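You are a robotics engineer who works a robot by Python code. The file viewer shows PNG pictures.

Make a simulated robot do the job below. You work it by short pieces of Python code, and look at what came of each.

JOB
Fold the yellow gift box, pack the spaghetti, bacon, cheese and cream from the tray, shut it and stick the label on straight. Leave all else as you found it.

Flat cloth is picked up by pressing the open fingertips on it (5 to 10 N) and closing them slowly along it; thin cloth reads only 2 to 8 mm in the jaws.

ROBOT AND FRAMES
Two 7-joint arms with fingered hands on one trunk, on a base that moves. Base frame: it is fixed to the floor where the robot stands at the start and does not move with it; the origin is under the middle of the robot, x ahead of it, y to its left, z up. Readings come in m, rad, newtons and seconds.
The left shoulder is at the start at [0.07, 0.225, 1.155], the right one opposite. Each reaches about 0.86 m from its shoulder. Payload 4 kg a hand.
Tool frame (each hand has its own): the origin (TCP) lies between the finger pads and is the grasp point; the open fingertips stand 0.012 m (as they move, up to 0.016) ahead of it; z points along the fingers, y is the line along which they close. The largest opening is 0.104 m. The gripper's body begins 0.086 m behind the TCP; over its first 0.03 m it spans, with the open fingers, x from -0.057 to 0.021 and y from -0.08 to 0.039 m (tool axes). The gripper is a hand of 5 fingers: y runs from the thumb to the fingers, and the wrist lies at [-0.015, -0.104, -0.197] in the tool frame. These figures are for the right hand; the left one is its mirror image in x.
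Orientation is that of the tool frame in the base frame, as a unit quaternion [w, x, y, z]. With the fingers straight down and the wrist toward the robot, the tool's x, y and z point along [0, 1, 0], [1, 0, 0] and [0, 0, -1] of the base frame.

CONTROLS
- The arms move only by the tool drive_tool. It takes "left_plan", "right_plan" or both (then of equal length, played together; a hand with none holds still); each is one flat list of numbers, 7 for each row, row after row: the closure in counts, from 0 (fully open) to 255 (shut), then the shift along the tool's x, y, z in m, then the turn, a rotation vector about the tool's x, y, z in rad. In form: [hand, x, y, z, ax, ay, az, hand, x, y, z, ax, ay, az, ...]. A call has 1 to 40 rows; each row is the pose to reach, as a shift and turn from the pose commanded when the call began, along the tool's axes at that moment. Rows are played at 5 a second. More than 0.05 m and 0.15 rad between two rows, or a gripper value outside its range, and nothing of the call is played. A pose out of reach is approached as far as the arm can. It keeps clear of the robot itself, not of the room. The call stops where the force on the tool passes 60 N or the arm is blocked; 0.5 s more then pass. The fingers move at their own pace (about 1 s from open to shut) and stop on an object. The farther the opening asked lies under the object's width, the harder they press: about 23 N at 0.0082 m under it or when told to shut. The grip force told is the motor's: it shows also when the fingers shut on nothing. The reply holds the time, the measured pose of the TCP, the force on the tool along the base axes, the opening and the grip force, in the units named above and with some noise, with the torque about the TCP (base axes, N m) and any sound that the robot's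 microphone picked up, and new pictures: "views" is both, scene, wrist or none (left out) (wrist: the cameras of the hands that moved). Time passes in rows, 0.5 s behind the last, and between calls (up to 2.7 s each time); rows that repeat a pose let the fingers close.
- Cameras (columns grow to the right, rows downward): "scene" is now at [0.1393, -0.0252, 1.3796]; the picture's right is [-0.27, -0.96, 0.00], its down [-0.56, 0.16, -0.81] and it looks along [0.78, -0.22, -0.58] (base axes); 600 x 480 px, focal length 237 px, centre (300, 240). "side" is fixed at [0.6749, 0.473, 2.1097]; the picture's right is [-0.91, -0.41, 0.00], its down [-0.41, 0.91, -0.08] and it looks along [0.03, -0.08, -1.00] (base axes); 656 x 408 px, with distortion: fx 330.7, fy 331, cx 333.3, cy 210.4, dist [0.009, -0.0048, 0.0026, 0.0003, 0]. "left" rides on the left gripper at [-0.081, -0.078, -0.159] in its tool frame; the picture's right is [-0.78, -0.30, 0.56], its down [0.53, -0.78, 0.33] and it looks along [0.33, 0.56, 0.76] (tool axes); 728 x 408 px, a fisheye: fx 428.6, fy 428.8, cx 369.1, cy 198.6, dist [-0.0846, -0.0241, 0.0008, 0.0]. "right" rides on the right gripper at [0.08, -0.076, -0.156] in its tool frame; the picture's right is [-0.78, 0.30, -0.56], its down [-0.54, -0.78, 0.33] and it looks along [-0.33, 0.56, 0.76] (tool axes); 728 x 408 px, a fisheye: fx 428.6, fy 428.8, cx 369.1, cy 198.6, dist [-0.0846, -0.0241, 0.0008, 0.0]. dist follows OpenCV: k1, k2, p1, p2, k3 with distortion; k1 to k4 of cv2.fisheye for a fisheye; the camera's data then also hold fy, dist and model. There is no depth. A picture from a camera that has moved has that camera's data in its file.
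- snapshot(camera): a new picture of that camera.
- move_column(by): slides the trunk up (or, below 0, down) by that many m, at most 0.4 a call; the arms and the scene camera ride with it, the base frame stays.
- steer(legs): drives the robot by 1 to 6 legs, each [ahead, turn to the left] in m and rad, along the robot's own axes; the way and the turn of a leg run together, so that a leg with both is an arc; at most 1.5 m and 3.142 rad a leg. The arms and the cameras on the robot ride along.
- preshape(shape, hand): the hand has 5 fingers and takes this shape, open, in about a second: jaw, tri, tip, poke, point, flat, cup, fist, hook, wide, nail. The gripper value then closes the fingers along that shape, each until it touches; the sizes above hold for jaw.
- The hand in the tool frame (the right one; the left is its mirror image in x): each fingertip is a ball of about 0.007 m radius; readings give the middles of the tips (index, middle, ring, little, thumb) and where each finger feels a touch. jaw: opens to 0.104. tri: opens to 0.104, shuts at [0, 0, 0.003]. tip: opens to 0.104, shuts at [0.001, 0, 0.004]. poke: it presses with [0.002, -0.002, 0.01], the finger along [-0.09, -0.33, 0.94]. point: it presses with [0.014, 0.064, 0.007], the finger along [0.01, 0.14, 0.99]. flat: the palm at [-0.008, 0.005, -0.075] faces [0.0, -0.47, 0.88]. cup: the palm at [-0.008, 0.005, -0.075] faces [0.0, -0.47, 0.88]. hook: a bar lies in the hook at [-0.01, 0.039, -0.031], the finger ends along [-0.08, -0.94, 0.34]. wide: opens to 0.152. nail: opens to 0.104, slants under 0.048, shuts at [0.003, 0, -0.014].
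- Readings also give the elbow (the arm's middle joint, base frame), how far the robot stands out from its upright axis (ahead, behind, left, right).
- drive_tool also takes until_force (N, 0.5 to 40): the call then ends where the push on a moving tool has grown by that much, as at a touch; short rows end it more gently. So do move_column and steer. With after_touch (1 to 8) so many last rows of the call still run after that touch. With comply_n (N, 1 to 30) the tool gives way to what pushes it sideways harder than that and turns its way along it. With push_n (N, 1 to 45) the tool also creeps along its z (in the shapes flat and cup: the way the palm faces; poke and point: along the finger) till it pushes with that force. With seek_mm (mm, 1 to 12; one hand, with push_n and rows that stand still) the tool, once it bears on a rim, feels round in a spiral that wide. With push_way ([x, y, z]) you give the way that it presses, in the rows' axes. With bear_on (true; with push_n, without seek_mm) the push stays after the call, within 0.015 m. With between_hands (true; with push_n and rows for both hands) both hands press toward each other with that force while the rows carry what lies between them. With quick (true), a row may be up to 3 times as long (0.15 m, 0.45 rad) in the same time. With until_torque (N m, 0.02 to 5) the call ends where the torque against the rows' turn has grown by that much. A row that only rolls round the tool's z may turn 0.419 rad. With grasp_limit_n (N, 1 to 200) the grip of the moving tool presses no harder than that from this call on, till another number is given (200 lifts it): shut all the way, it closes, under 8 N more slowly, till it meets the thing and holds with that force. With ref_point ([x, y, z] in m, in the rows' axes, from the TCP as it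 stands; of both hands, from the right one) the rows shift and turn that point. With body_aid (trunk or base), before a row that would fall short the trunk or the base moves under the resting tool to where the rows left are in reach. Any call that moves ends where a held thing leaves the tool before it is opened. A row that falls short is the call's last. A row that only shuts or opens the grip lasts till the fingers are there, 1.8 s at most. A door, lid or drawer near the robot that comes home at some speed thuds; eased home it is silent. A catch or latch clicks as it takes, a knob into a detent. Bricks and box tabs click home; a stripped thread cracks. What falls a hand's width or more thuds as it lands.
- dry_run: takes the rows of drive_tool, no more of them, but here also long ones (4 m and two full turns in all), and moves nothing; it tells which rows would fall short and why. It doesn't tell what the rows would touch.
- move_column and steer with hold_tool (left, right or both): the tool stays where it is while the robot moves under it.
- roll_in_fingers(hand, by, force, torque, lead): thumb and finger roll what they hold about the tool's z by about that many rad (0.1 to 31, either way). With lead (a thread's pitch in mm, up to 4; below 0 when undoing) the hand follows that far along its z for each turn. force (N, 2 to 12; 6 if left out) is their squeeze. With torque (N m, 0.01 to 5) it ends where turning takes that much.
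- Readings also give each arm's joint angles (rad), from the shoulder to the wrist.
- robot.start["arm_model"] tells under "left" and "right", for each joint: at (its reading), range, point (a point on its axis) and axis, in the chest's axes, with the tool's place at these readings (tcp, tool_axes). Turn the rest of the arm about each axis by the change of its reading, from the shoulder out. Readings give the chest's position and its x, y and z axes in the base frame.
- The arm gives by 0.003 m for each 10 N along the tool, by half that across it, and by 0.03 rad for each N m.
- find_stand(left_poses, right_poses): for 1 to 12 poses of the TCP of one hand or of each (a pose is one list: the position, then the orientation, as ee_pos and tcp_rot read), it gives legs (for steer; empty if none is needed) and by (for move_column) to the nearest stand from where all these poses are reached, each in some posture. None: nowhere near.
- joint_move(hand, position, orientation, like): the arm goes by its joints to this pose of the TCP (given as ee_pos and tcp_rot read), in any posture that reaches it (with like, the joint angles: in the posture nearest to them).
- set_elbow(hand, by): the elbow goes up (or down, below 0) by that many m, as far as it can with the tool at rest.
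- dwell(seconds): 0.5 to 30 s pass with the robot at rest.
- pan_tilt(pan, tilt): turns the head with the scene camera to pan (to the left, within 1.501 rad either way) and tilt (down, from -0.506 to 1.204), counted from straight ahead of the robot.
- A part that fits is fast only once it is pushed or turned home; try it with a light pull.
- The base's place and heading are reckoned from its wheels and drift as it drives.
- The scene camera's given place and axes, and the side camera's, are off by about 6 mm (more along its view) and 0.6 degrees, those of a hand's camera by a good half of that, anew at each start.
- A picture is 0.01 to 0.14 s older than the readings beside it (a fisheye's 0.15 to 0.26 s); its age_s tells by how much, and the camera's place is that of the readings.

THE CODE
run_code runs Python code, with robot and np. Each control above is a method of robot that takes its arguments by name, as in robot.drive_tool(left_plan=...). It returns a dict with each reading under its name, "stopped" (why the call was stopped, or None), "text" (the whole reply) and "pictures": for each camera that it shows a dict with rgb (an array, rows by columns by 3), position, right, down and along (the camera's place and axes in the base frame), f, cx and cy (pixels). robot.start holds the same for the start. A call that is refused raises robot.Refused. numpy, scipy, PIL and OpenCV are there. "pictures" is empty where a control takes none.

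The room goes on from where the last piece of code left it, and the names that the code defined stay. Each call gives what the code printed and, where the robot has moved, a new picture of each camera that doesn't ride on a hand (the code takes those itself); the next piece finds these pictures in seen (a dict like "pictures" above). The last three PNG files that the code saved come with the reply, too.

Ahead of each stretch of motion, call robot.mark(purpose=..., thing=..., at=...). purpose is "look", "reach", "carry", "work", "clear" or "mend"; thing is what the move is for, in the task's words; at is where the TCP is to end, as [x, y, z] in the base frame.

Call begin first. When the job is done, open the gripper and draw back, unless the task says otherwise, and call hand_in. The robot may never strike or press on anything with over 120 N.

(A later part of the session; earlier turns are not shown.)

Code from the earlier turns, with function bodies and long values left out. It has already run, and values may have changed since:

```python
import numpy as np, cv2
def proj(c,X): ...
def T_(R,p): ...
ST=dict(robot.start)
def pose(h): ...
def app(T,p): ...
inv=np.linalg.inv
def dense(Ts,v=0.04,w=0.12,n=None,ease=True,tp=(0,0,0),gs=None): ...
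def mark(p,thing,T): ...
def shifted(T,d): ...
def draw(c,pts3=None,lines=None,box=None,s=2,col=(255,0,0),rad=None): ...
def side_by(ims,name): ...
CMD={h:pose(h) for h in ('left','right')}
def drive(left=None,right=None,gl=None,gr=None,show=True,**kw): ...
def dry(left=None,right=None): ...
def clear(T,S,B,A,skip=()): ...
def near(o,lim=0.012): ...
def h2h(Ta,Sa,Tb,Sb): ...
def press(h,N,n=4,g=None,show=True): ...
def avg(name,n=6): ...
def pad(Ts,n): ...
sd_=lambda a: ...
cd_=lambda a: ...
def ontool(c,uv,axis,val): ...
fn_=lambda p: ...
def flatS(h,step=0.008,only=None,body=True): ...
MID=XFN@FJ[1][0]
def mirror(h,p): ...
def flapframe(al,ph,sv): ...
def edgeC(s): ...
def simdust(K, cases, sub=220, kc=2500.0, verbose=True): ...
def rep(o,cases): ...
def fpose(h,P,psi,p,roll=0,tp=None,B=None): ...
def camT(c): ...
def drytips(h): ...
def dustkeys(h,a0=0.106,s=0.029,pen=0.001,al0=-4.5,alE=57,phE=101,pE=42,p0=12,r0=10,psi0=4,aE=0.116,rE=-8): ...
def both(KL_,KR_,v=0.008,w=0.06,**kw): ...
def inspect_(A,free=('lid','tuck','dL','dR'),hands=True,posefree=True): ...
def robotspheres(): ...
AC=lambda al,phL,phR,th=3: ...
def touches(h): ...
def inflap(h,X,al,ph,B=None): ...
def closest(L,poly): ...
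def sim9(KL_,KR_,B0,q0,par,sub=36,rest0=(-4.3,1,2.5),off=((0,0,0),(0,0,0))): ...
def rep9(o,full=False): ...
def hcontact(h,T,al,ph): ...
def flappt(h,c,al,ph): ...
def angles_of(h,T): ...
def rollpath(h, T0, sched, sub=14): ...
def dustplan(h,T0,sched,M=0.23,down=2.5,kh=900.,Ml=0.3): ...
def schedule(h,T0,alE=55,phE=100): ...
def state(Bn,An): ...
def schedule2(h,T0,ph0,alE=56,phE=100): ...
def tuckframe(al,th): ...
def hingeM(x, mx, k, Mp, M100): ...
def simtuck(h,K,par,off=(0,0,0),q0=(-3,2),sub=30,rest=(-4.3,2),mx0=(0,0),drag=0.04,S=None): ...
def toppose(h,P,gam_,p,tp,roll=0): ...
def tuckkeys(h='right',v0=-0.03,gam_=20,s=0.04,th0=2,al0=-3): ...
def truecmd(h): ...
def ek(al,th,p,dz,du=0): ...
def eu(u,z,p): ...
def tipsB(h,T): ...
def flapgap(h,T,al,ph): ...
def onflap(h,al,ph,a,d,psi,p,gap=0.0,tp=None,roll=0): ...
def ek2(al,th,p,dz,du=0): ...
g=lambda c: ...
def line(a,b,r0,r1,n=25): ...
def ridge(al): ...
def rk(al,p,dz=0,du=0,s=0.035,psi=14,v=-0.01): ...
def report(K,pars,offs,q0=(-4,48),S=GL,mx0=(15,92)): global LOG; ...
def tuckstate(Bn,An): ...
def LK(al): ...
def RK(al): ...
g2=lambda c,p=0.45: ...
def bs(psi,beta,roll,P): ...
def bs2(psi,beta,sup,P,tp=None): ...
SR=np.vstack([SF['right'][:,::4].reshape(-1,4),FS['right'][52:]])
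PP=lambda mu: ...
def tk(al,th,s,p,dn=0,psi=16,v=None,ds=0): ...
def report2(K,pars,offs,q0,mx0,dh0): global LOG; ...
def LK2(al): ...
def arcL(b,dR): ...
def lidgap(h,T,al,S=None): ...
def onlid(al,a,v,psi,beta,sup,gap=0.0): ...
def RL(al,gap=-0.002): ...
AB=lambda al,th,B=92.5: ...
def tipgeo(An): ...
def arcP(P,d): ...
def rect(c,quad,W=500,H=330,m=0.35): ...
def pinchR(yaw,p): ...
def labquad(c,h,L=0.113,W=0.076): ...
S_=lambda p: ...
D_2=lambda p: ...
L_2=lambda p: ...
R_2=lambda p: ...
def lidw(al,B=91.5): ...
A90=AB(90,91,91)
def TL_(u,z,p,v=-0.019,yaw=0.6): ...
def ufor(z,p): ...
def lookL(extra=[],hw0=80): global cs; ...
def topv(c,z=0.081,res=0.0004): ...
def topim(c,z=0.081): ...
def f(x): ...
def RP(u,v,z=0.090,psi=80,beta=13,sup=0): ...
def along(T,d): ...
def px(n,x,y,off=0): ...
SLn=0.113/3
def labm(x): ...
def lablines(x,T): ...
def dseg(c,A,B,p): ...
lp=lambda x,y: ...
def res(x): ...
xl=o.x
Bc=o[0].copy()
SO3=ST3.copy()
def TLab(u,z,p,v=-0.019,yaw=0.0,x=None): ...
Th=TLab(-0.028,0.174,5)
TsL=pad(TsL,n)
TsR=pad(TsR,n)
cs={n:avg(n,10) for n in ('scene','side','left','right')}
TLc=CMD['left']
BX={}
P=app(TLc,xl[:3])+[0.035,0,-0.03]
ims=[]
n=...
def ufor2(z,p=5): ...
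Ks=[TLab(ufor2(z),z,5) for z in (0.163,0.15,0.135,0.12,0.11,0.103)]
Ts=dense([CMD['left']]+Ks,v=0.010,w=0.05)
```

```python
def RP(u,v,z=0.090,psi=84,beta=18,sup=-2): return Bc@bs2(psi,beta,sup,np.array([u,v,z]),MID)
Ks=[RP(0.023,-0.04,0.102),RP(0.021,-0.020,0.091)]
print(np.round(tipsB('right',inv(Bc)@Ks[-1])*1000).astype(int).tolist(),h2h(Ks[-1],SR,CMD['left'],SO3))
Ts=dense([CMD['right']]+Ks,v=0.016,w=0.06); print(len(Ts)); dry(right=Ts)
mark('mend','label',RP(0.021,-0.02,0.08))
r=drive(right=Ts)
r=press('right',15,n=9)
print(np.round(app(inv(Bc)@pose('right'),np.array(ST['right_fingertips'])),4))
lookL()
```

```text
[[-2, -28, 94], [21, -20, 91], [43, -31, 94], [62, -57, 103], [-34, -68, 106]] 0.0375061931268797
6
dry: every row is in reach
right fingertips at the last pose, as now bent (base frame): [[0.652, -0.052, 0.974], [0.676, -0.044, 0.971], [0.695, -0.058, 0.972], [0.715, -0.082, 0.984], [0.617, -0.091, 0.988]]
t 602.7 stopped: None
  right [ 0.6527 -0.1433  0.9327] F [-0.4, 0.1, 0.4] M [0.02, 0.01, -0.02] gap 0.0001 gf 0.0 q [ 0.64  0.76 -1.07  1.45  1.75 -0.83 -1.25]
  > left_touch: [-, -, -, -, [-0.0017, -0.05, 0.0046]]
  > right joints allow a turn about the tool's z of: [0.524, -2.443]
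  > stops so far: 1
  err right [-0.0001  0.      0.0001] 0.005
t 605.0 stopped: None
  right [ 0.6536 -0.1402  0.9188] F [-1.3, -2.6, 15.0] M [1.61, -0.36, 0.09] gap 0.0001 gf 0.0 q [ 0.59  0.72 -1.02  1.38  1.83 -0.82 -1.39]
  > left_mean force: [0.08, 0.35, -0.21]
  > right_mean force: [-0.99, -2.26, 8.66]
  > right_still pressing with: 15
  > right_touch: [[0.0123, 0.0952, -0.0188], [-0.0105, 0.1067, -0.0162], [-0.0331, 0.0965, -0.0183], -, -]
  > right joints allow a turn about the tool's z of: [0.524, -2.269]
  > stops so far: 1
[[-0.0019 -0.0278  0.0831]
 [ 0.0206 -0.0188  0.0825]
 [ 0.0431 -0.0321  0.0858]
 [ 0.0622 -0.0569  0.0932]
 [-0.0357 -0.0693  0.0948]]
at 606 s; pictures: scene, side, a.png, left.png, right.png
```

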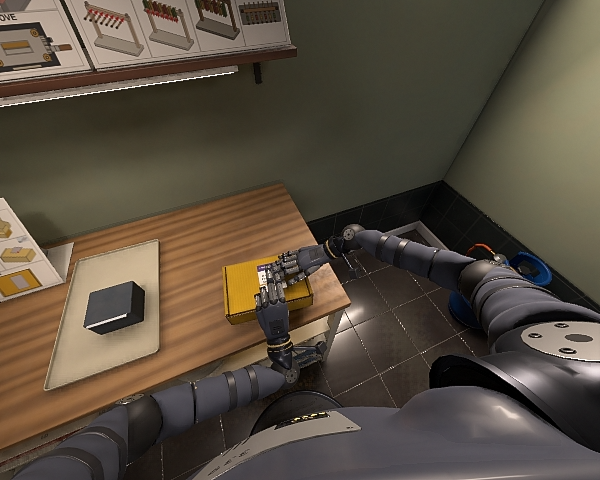

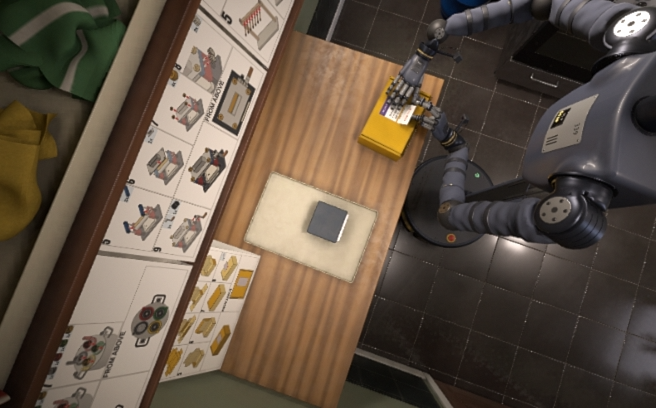

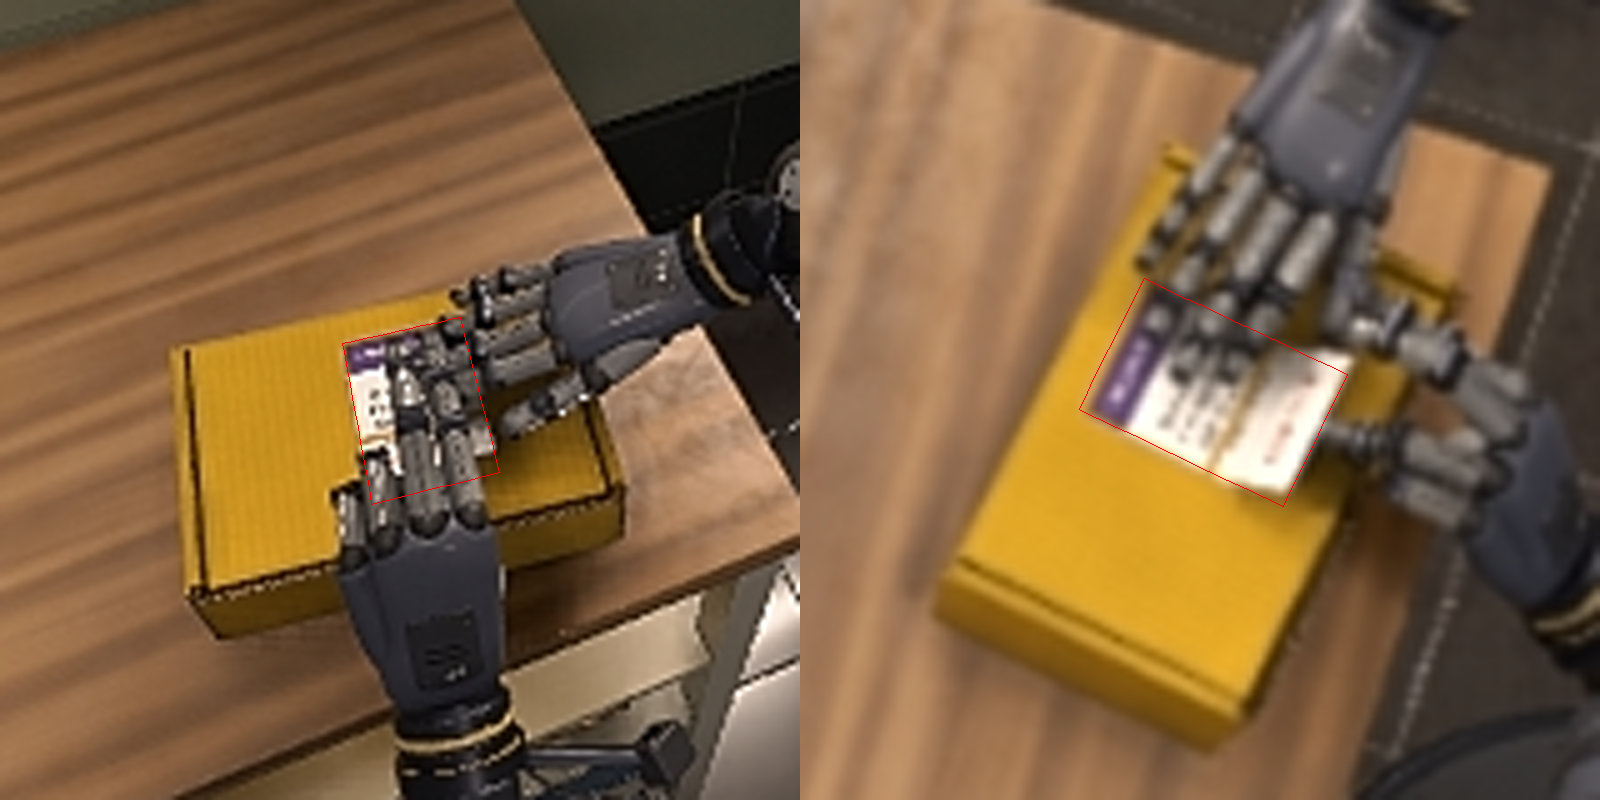

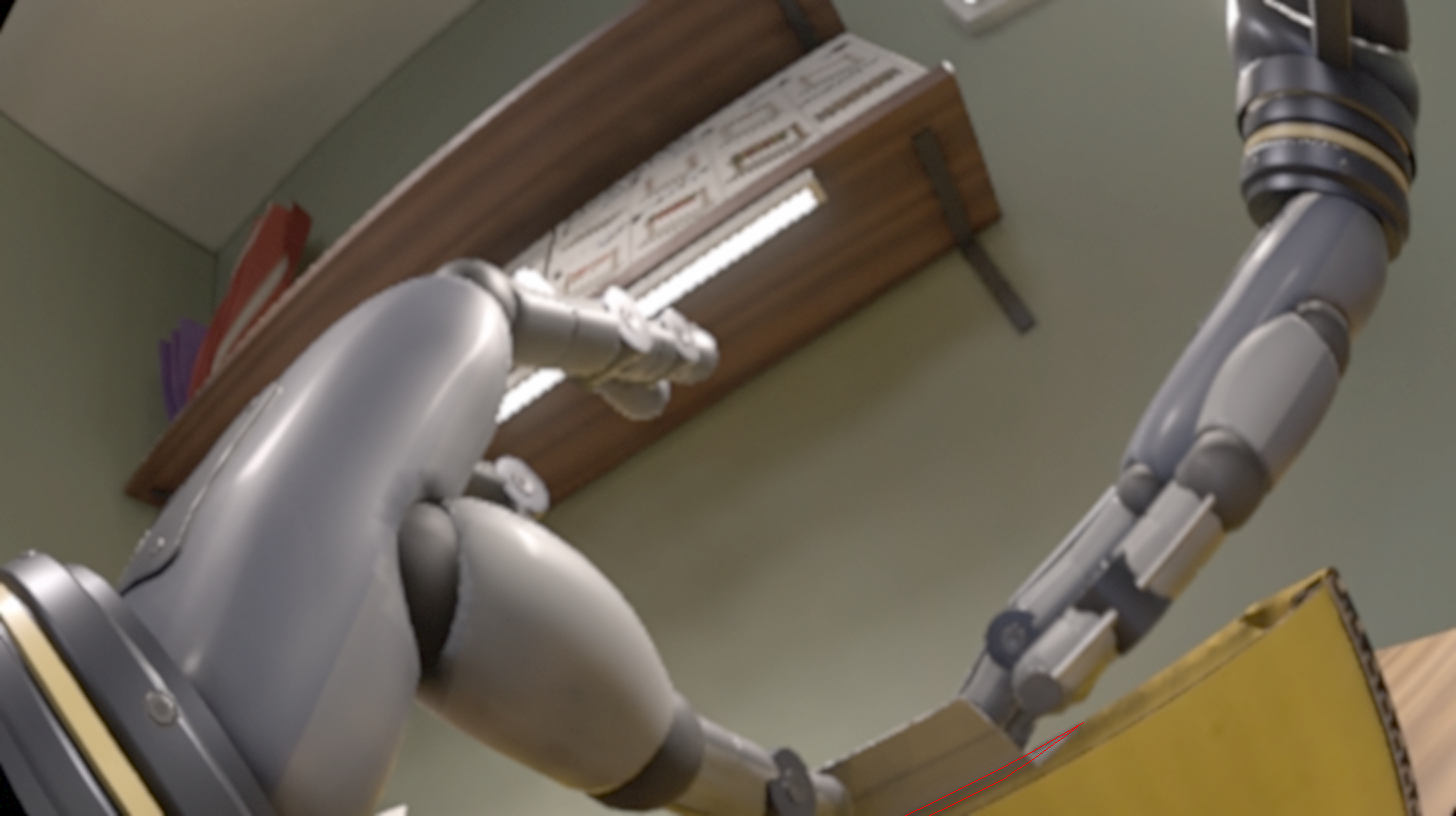

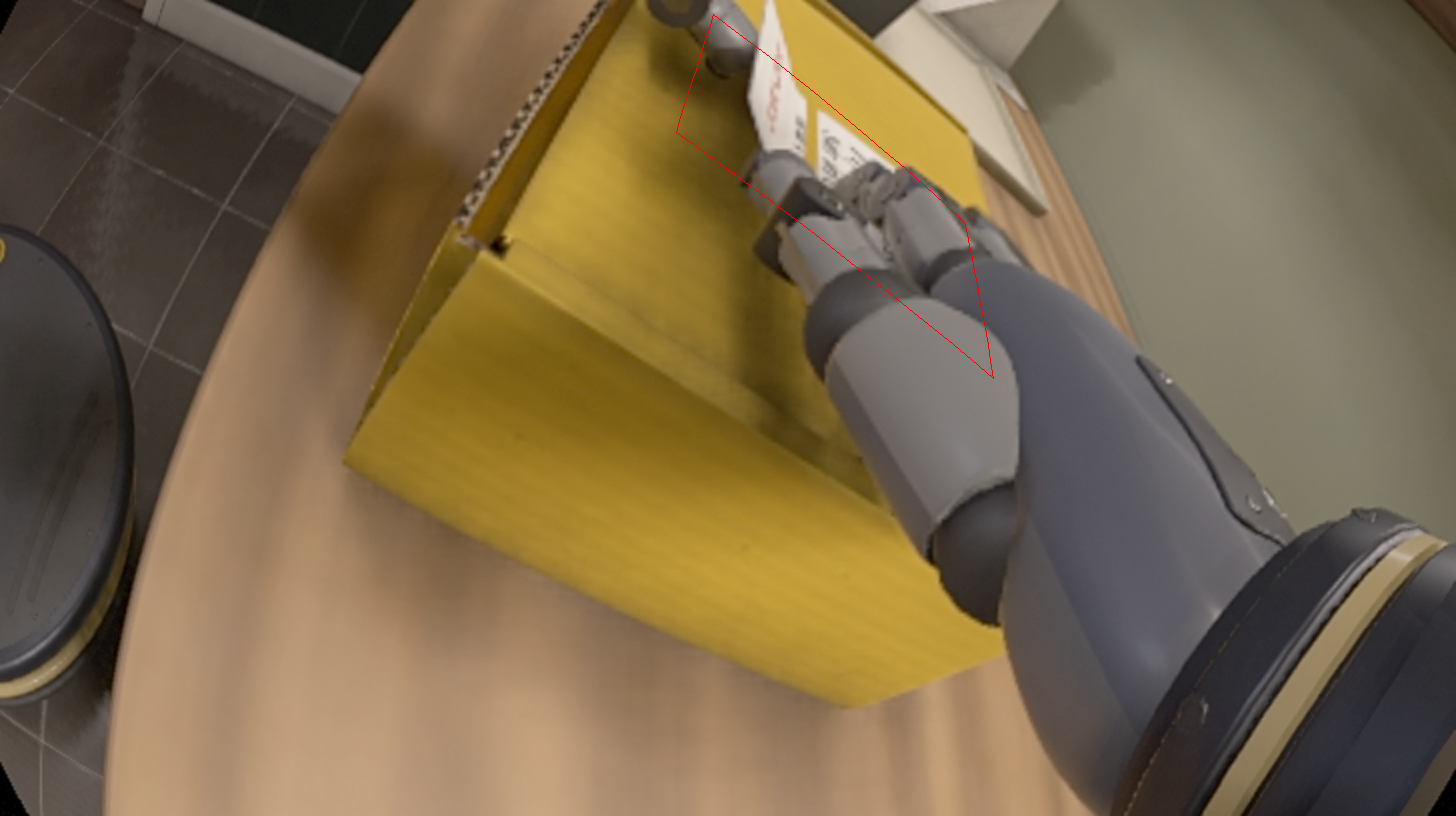

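```python
print(r['text'][:700])
c=avg('right',8); a=draw(c,box=(300,0,460,110),s=6)
c=avg('left',8); b=draw(g(c),box=(380,310,560,408),s=5)
side_by([a,b],'a.png')
```

```text
time: 605.0
left_ee_pos: [0.6035, -0.0413, 1.0304]
left_tcp_rot: [0.478, 0.54, 0.502, 0.478]
left_ft_force: [0.3, 0.0, -0.4]
left_mean force: [0.08, 0.35, -0.21]
left_torque: [-0.01, 0.02, -0.02]
left_finger_gap: 0.0969
left_grasp_force: 0.1
left_shape: tri
left_fingertips: [[-0.0085, 0.0596, 0.0038], [0.0083, 0.0588, 0.0045], [0.0252, -0.0066, -0.0555], [0.0353, -0.0088, -0.0624], [-0.0004, -0.0599, 0.0006]]
left_joint angles: [0.44, 0.145, -1.707, 1.262, -1.662, -1.7, 1.998]
left_elbow: [0.3701, 0.2543, 1.0995]
right_ee_pos: [0.6536, -0.1402, 0.9188]
right_tcp_rot: [0.03, 0.064, 0.991, 0.117]
right_ft_force: [-1.3, -2.6, 15.0]
right_mean force: [-0.99, -2.26, 8.66]
right_still pressing wit
at 609 s; pictures: a.png
```

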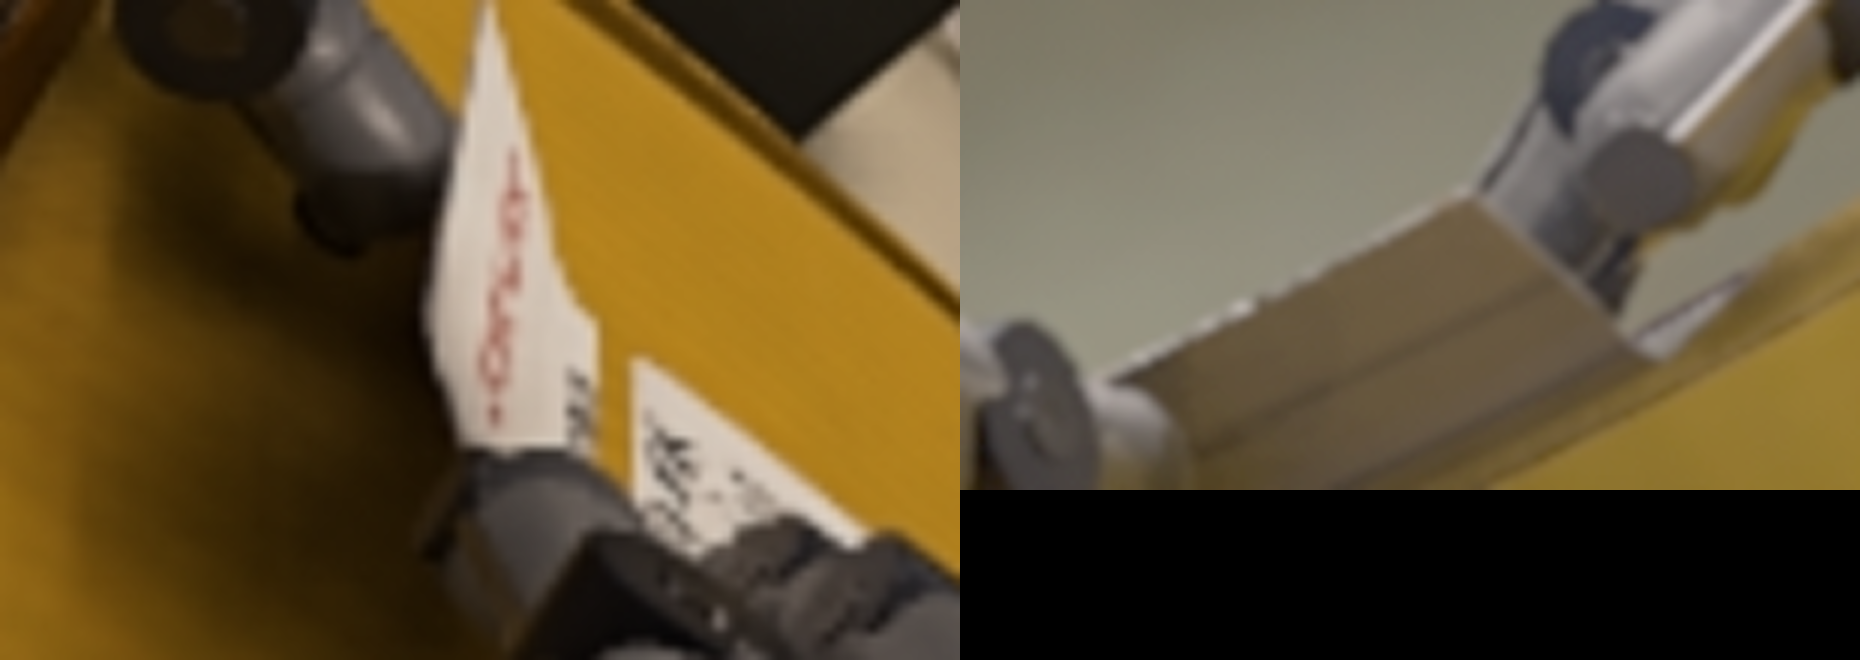

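```python
T0=CMD['left']; d=Bc[:3,:3]@np.array([-0.028,0,0.005])
Ts=[shifted(T0,d*(i+1)/6) for i in range(6)]
mark('clear','label',Ts[-1])
r=drive(left=Ts,until_force=4)
lookL()
```

```text
t 611.3 stopped: None
  left [ 0.578  -0.0415  1.0368] F [-0.3, 0.3, 0.1] M [0.01, 0.0, -0.03] gap 0.0969 gf 0.1 q [ 0.39  0.17 -1.7   1.33 -1.72 -1.71  1.94]
  > right_still pressing with: 15
  > right_touch: [[0.0122, 0.0947, -0.0191], [-0.0116, 0.1044, -0.0168], [-0.0317, 0.0958, -0.0188], -, -]
  > left joints allow a turn about the tool's z of: [3.84, -1.222]
  > stops so far: 1
  err left [ 0.0004 -0.0021  0.0004] 0.005
at 612 s; pictures: scene, side, a.png, left.png, right.png
```

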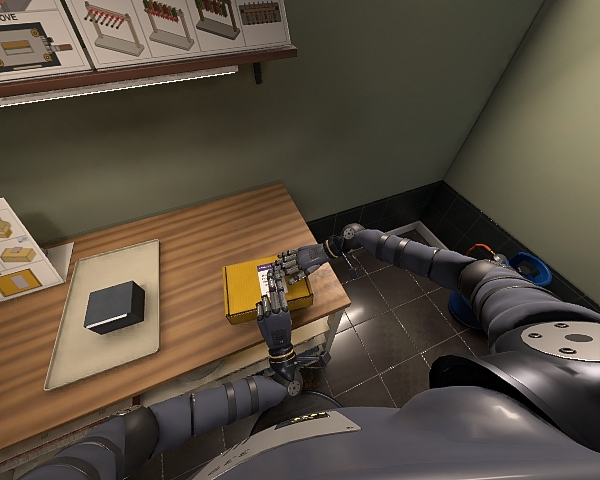

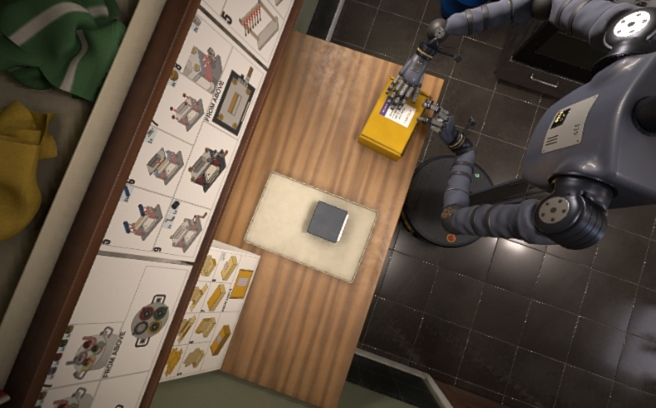

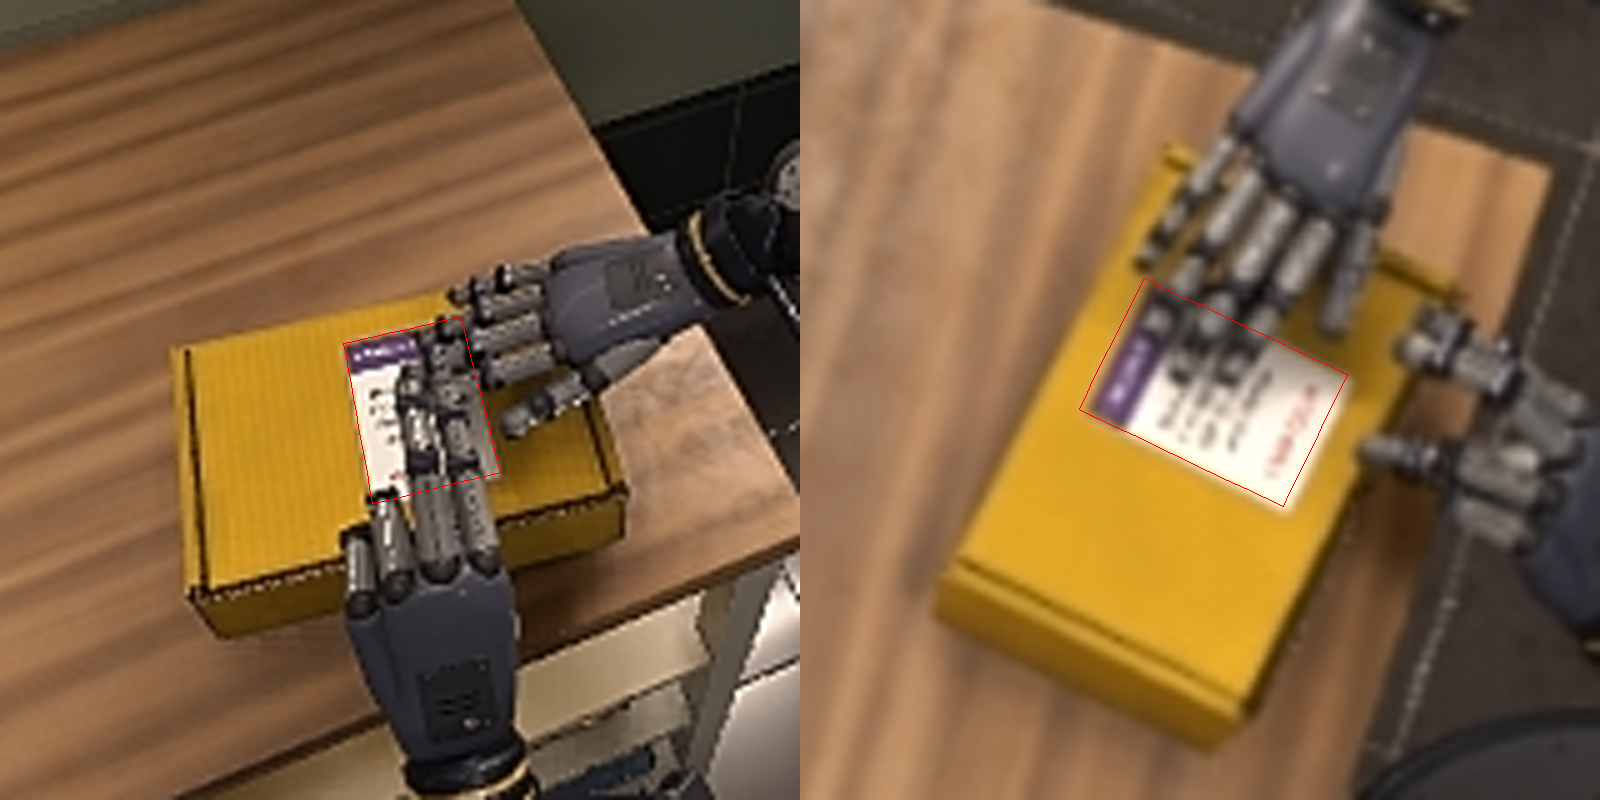

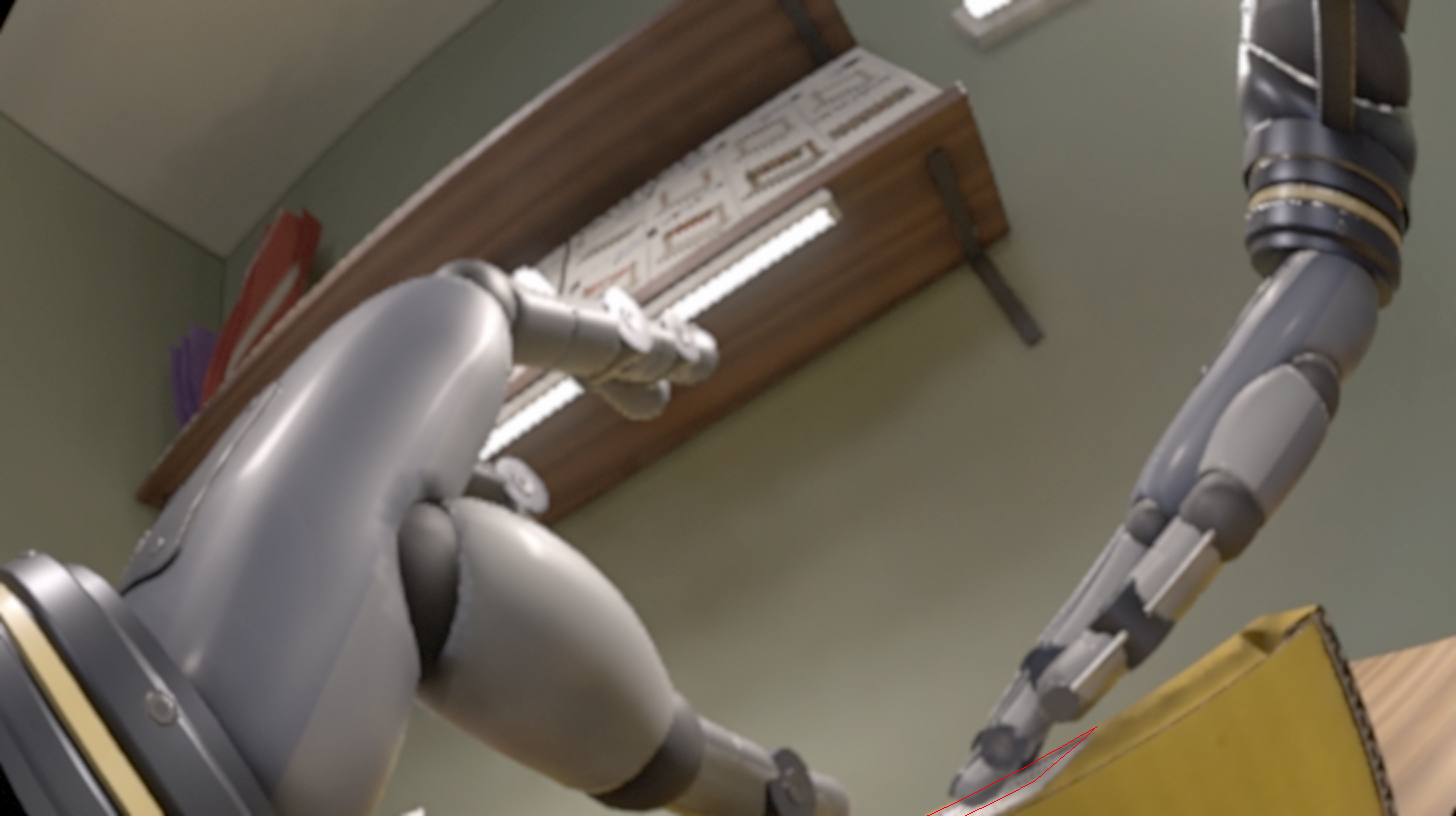

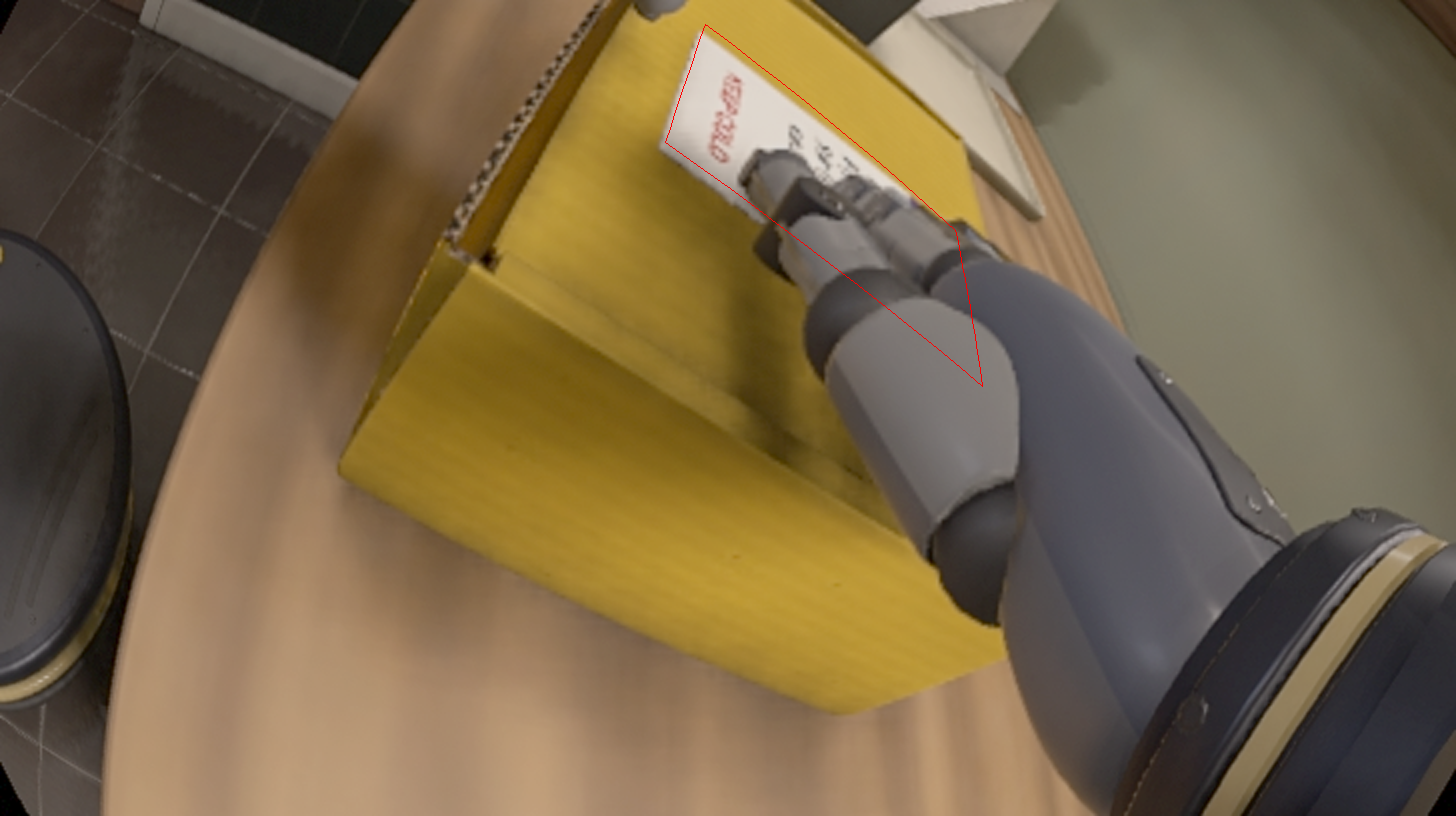

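```python
T0=CMD['left']; print(np.round((inv(Bc)@T0)[:3,3],3))
K2=Bc@T_(pinchR(-8,12),[-0.092,0.03,0.215]); K3=Bc@T_(pinchR(-28,22),[-0.10,0.20,0.28])
Ts=dense([T0,K2,K3],v=0.035,w=0.1); print(len(Ts),[near(clear(T,SO3,Bc,A90),0.02) for T in Ts[:3]]); dry(left=Ts)
mark('clear','label',K3)
r=drive(left=Ts)
Tc,ftR,_,e=truecmd('right'); CMD['right']=Tc; P0=app(inv(Bc)@Tc,MID); print(e,np.round(P0,4))
def rub(pts,N=12,v=0.007):
    T0=CMD['right']; P=app(inv(Bc)@T0,MID)
    Ks=[shifted(T0,Bc[:3,:3]@np.array([u-P[0],w-P[1],0])) for u,w in pts]
    Ts=dense([T0]+Ks,v=v,w=0.1); way=T0[:3,:3].T@[0,0,-1.]
    mark('work','label',Ts[-1]); print(len(Ts))
    return drive(right=Ts,push_n=N,push_way=[float(x) for x in way],bear_on=True)
r=rub([(0.025,0.011)])
print(np.round(app(inv(Bc)@pose('right'),np.array(ST['right_fingertips'])),4))
side_by([topim(avg('scene',4)),topim(avg('side',4))],'a.png')
```

```text
[-0.076 -0.019  0.156]
10 ['', '', '']
dry: every row is in reach
left fingertips at the last pose, as now bent (base frame): [[0.579, 0.16, 1.214], [0.589, 0.175, 1.213], [0.528, 0.229, 1.174], [0.528, 0.242, 1.175], [0.544, 0.191, 1.105]]
t 616.8 stopped: None
  left [0.5622 0.1791 1.1596] F [-0.2, 0.3, -0.1] M [0.0, -0.02, -0.03] gap 0.0969 gf 0.0 q [ 0.73  1.31 -1.81  2.25 -1.7  -1.11  2.45]
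  > right_still pressing with: 15
  > right_touch: [-, [-0.0112, 0.1049, -0.015], -, -, -]
  > left joints allow a turn about the tool's z of: [1.222, -1.222]
  > stops so far: 1
  err left [-0.     -0.0012 -0.0009] 0.009
0.001058418736052058 [ 0.0206 -0.0197  0.0677]
7
t 619.1 stopped: None
  right [ 0.6591 -0.1116  0.923 ] F [-2.0, -6.0, 12.7] M [1.29, -0.34, 0.06] gap 0.0001 gf 0.0 q [ 0.62  0.67 -1.05  1.39  1.75 -0.8  -1.29]
  > right_still pressing with: 12
  > right_touch: [-, [-0.0104, 0.1026, -0.0135], -, -, -]
  > right joints allow a turn about the tool's z of: [2.793, -2.269]
  > stops so far: 1
[[ 0.0032  0.0004  0.0857]
 [ 0.0268  0.0082  0.0833]
 [ 0.0479  0.0006  0.0926]
 [ 0.0669 -0.0279  0.0969]
 [-0.0311 -0.0399  0.0987]]
at 620 s; pictures: scene, side, a.png
```

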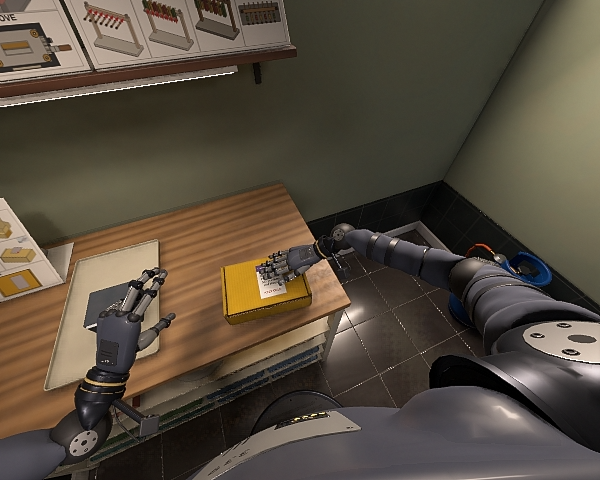

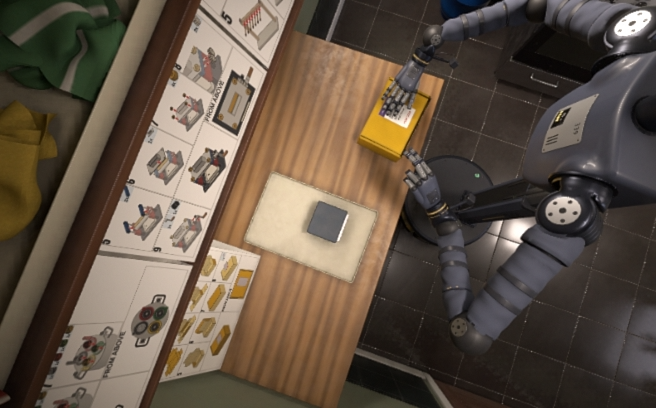

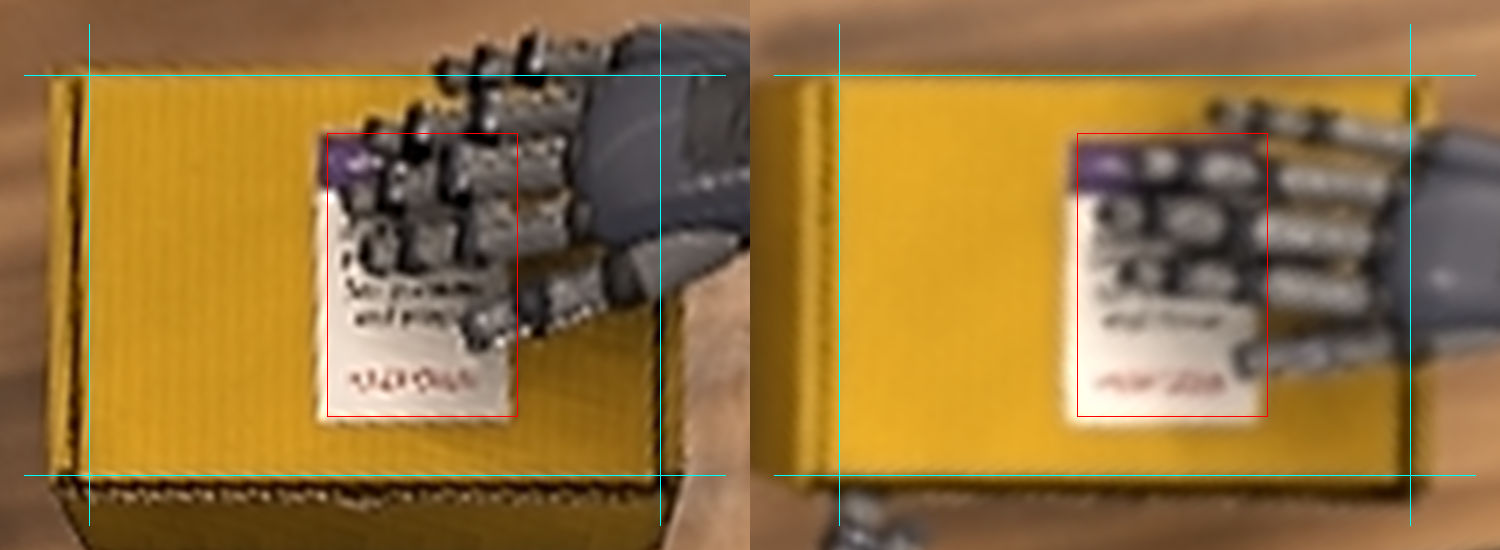

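```python
Bc=Bc@T_(np.eye(3),[0,0.0035,0]); Lq=app(Bc,labquad(np.array([0,-0.019,0.081]),0))
Tc,ftR,_,e=truecmd('right'); CMD['right']=Tc; P0=app(inv(Bc)@Tc,MID); print(e,np.round(P0,4))
RP2=lambda u,v,z: RP(u,v,z,84,22,2)
Ks=[shifted(Tc,[0,0,0.094-P0[2]]),RP2(-0.012,-0.008,0.102),RP2(-0.048,-0.019,0.093)]
for u in (-0.048,-0.028,0,0.046): print(u,near(clear(RP2(u,-0.019,0.074),SR,Bc,A90,skip=('lid','tuck','dR','dL')),0.012),np.round(tipsB('right',inv(Bc)@RP2(u,-0.019,0.074))[:,2],3))
Ts=dense([Tc]+Ks,v=0.018,w=0.06); print(len(Ts)); dry(right=Ts)
mark('work','label',RP2(-0.048,-0.019,0.08))
r=drive(right=Ts)
r=press('right',14,n=8)
print(np.round(app(inv(Bc)@pose('right'),np.array(ST['right_fingertips'])),4))
side_by([topim(avg('scene',4)),topim(avg('side',4))],'a.png'); draw(g(avg('right',3))).save('right.png')
```

```text
0.00083978432769523 [0.0246 0.0072 0.0714]
-0.048 F:7(1) [0.079 0.074 0.076 0.085 0.096]
-0.028 F:6(52) [0.079 0.074 0.076 0.085 0.096]
0  [0.079 0.074 0.076 0.085 0.096]
0.046 B:-0(39) [0.079 0.074 0.076 0.085 0.096]
9
dry: every row is in reach
right fingertips at the last pose, as now bent (base frame): [[0.583, -0.043, 0.978], [0.607, -0.036, 0.973], [0.628, -0.047, 0.978], [0.646, -0.075, 0.984], [0.548, -0.081, 0.996]]
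t 624.5 stopped: None
  right [ 0.5792 -0.1389  0.9428] F [0.0, 0.2, -0.5] M [0.01, 0.01, -0.01] gap 0.0001 gf 0.0 q [ 0.57  0.88 -1.12  1.74  1.55 -0.77 -0.93]
  > right joints allow a turn about the tool's z of: [2.793, -2.793]
  > stops so far: 1
  err right [ 0.0001 -0.0012  0.0005] 0.003
t 626.6 stopped: None
  right [ 0.5808 -0.1369  0.9224] F [-1.0, -2.3, 13.2] M [1.28, -0.43, 0.08] gap 0.0001 gf 0.0 q [ 0.53  0.86 -1.1   1.68  1.61 -0.74 -1.06]
  > left_mean force: [-0.02, 0.11, -0.04]
  > right_mean force: [-0.68, -1.78, 6.45]
  > right_still pressing with: 14
  > right_touch: [[0.0125, 0.0959, -0.0189], [-0.0109, 0.1078, -0.018], [-0.0332, 0.0979, -0.0206], -, -]
  > right joints allow a turn about the tool's z of: [2.967, -2.793]
  > stops so far: 1
[[-0.0698 -0.0276  0.0814]
 [-0.0463 -0.0178  0.0805]
 [-0.0251 -0.0299  0.0813]
 [-0.0058 -0.0571  0.0875]
 [-0.1035 -0.0671  0.0971]]
at 628 s; pictures: scene, side, a.png, right.png
```

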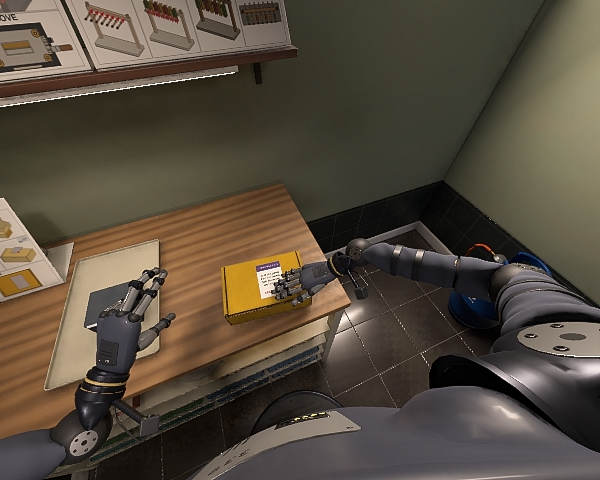

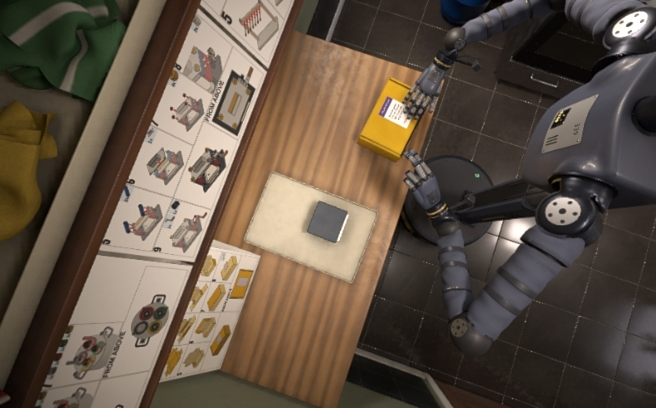

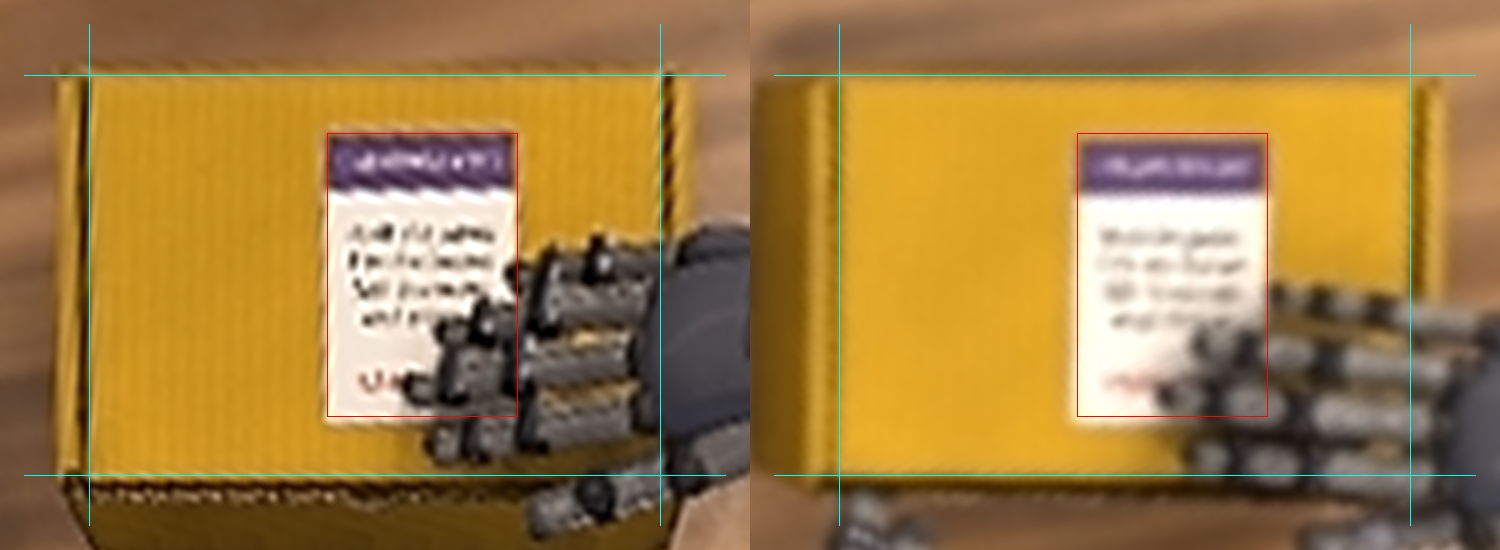

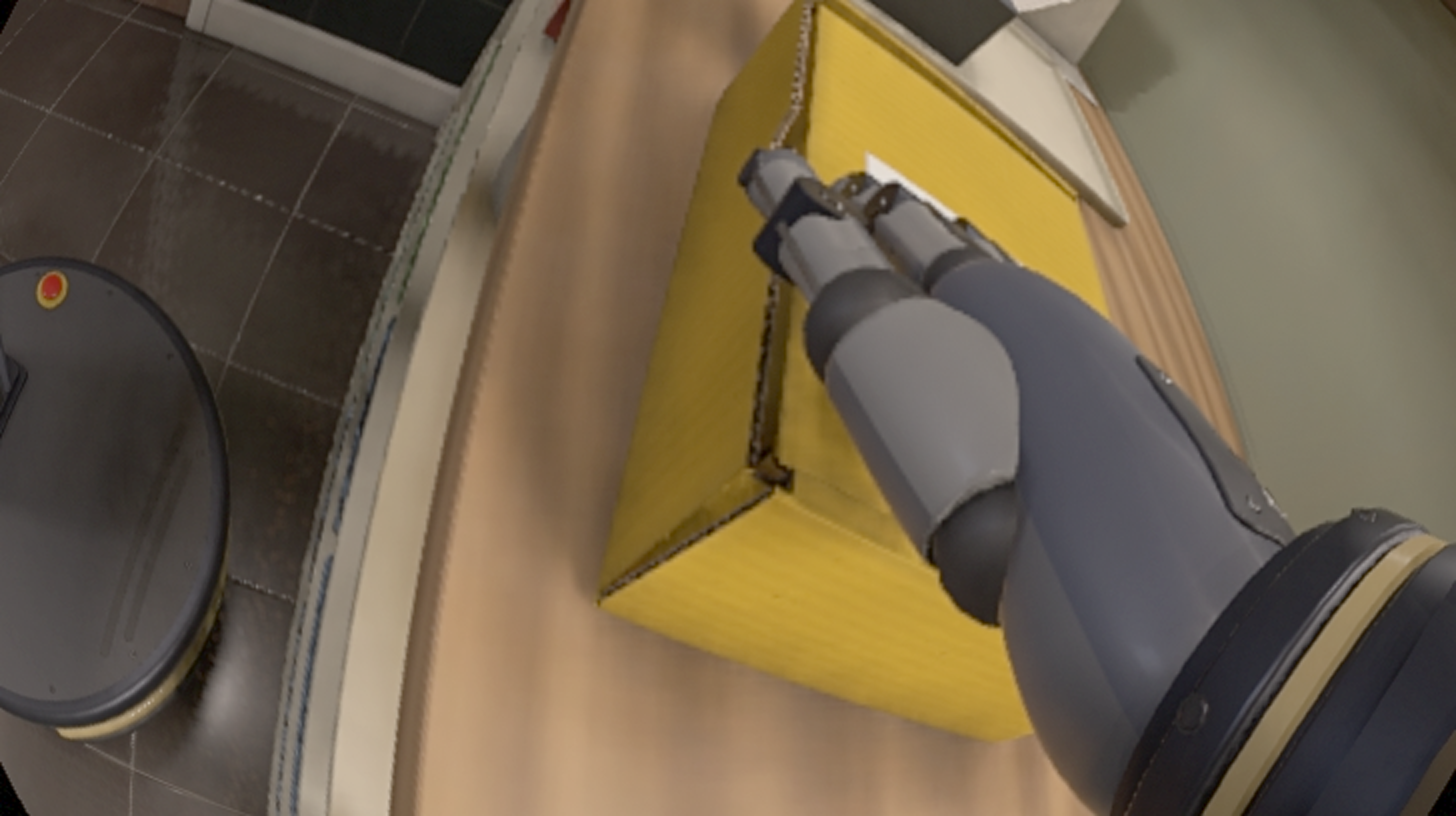

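```python
Tc,ftR,_,e=truecmd('right'); CMD['right']=Tc; print(e,np.round(app(inv(Bc)@Tc,MID),4))
r=rub([(-0.042,0.009),(-0.030,0.004),(-0.030,-0.036),(0.0,-0.036),(0.042,-0.034)],N=11,v=0.008)
print(np.round(app(inv(Bc)@pose('right'),np.array(ST['right_fingertips'])),4))
side_by([topim(avg('scene',4)),topim(avg('side',4))],'a.png')
```

```text
0.0006457253526225143 [-0.0474 -0.0203  0.0675]
22
t 635.6 stopped: None
  right [ 0.6672 -0.1534  0.9268] F [-5.6, -1.0, 12.0] M [1.17, -0.43, 0.5] gap 0.0001 gf 0.1 q [ 0.66  0.7  -1.02  1.33  1.74 -0.94 -1.26]
  > right_still pressing with: 11
  > right_touch: [-, [-0.0106, 0.1046, -0.0149], -, -, -]
  > right joints allow a turn about the tool's z of: [3.142, -2.094]
  > stops so far: 1
[[ 0.016  -0.0407  0.0857]
 [ 0.0388 -0.0334  0.08  ]
 [ 0.0598 -0.0443  0.0842]
 [ 0.0804 -0.0692  0.0916]
 [-0.0171 -0.0806  0.1015]]
at 636 s; pictures: scene, side, a.png
```

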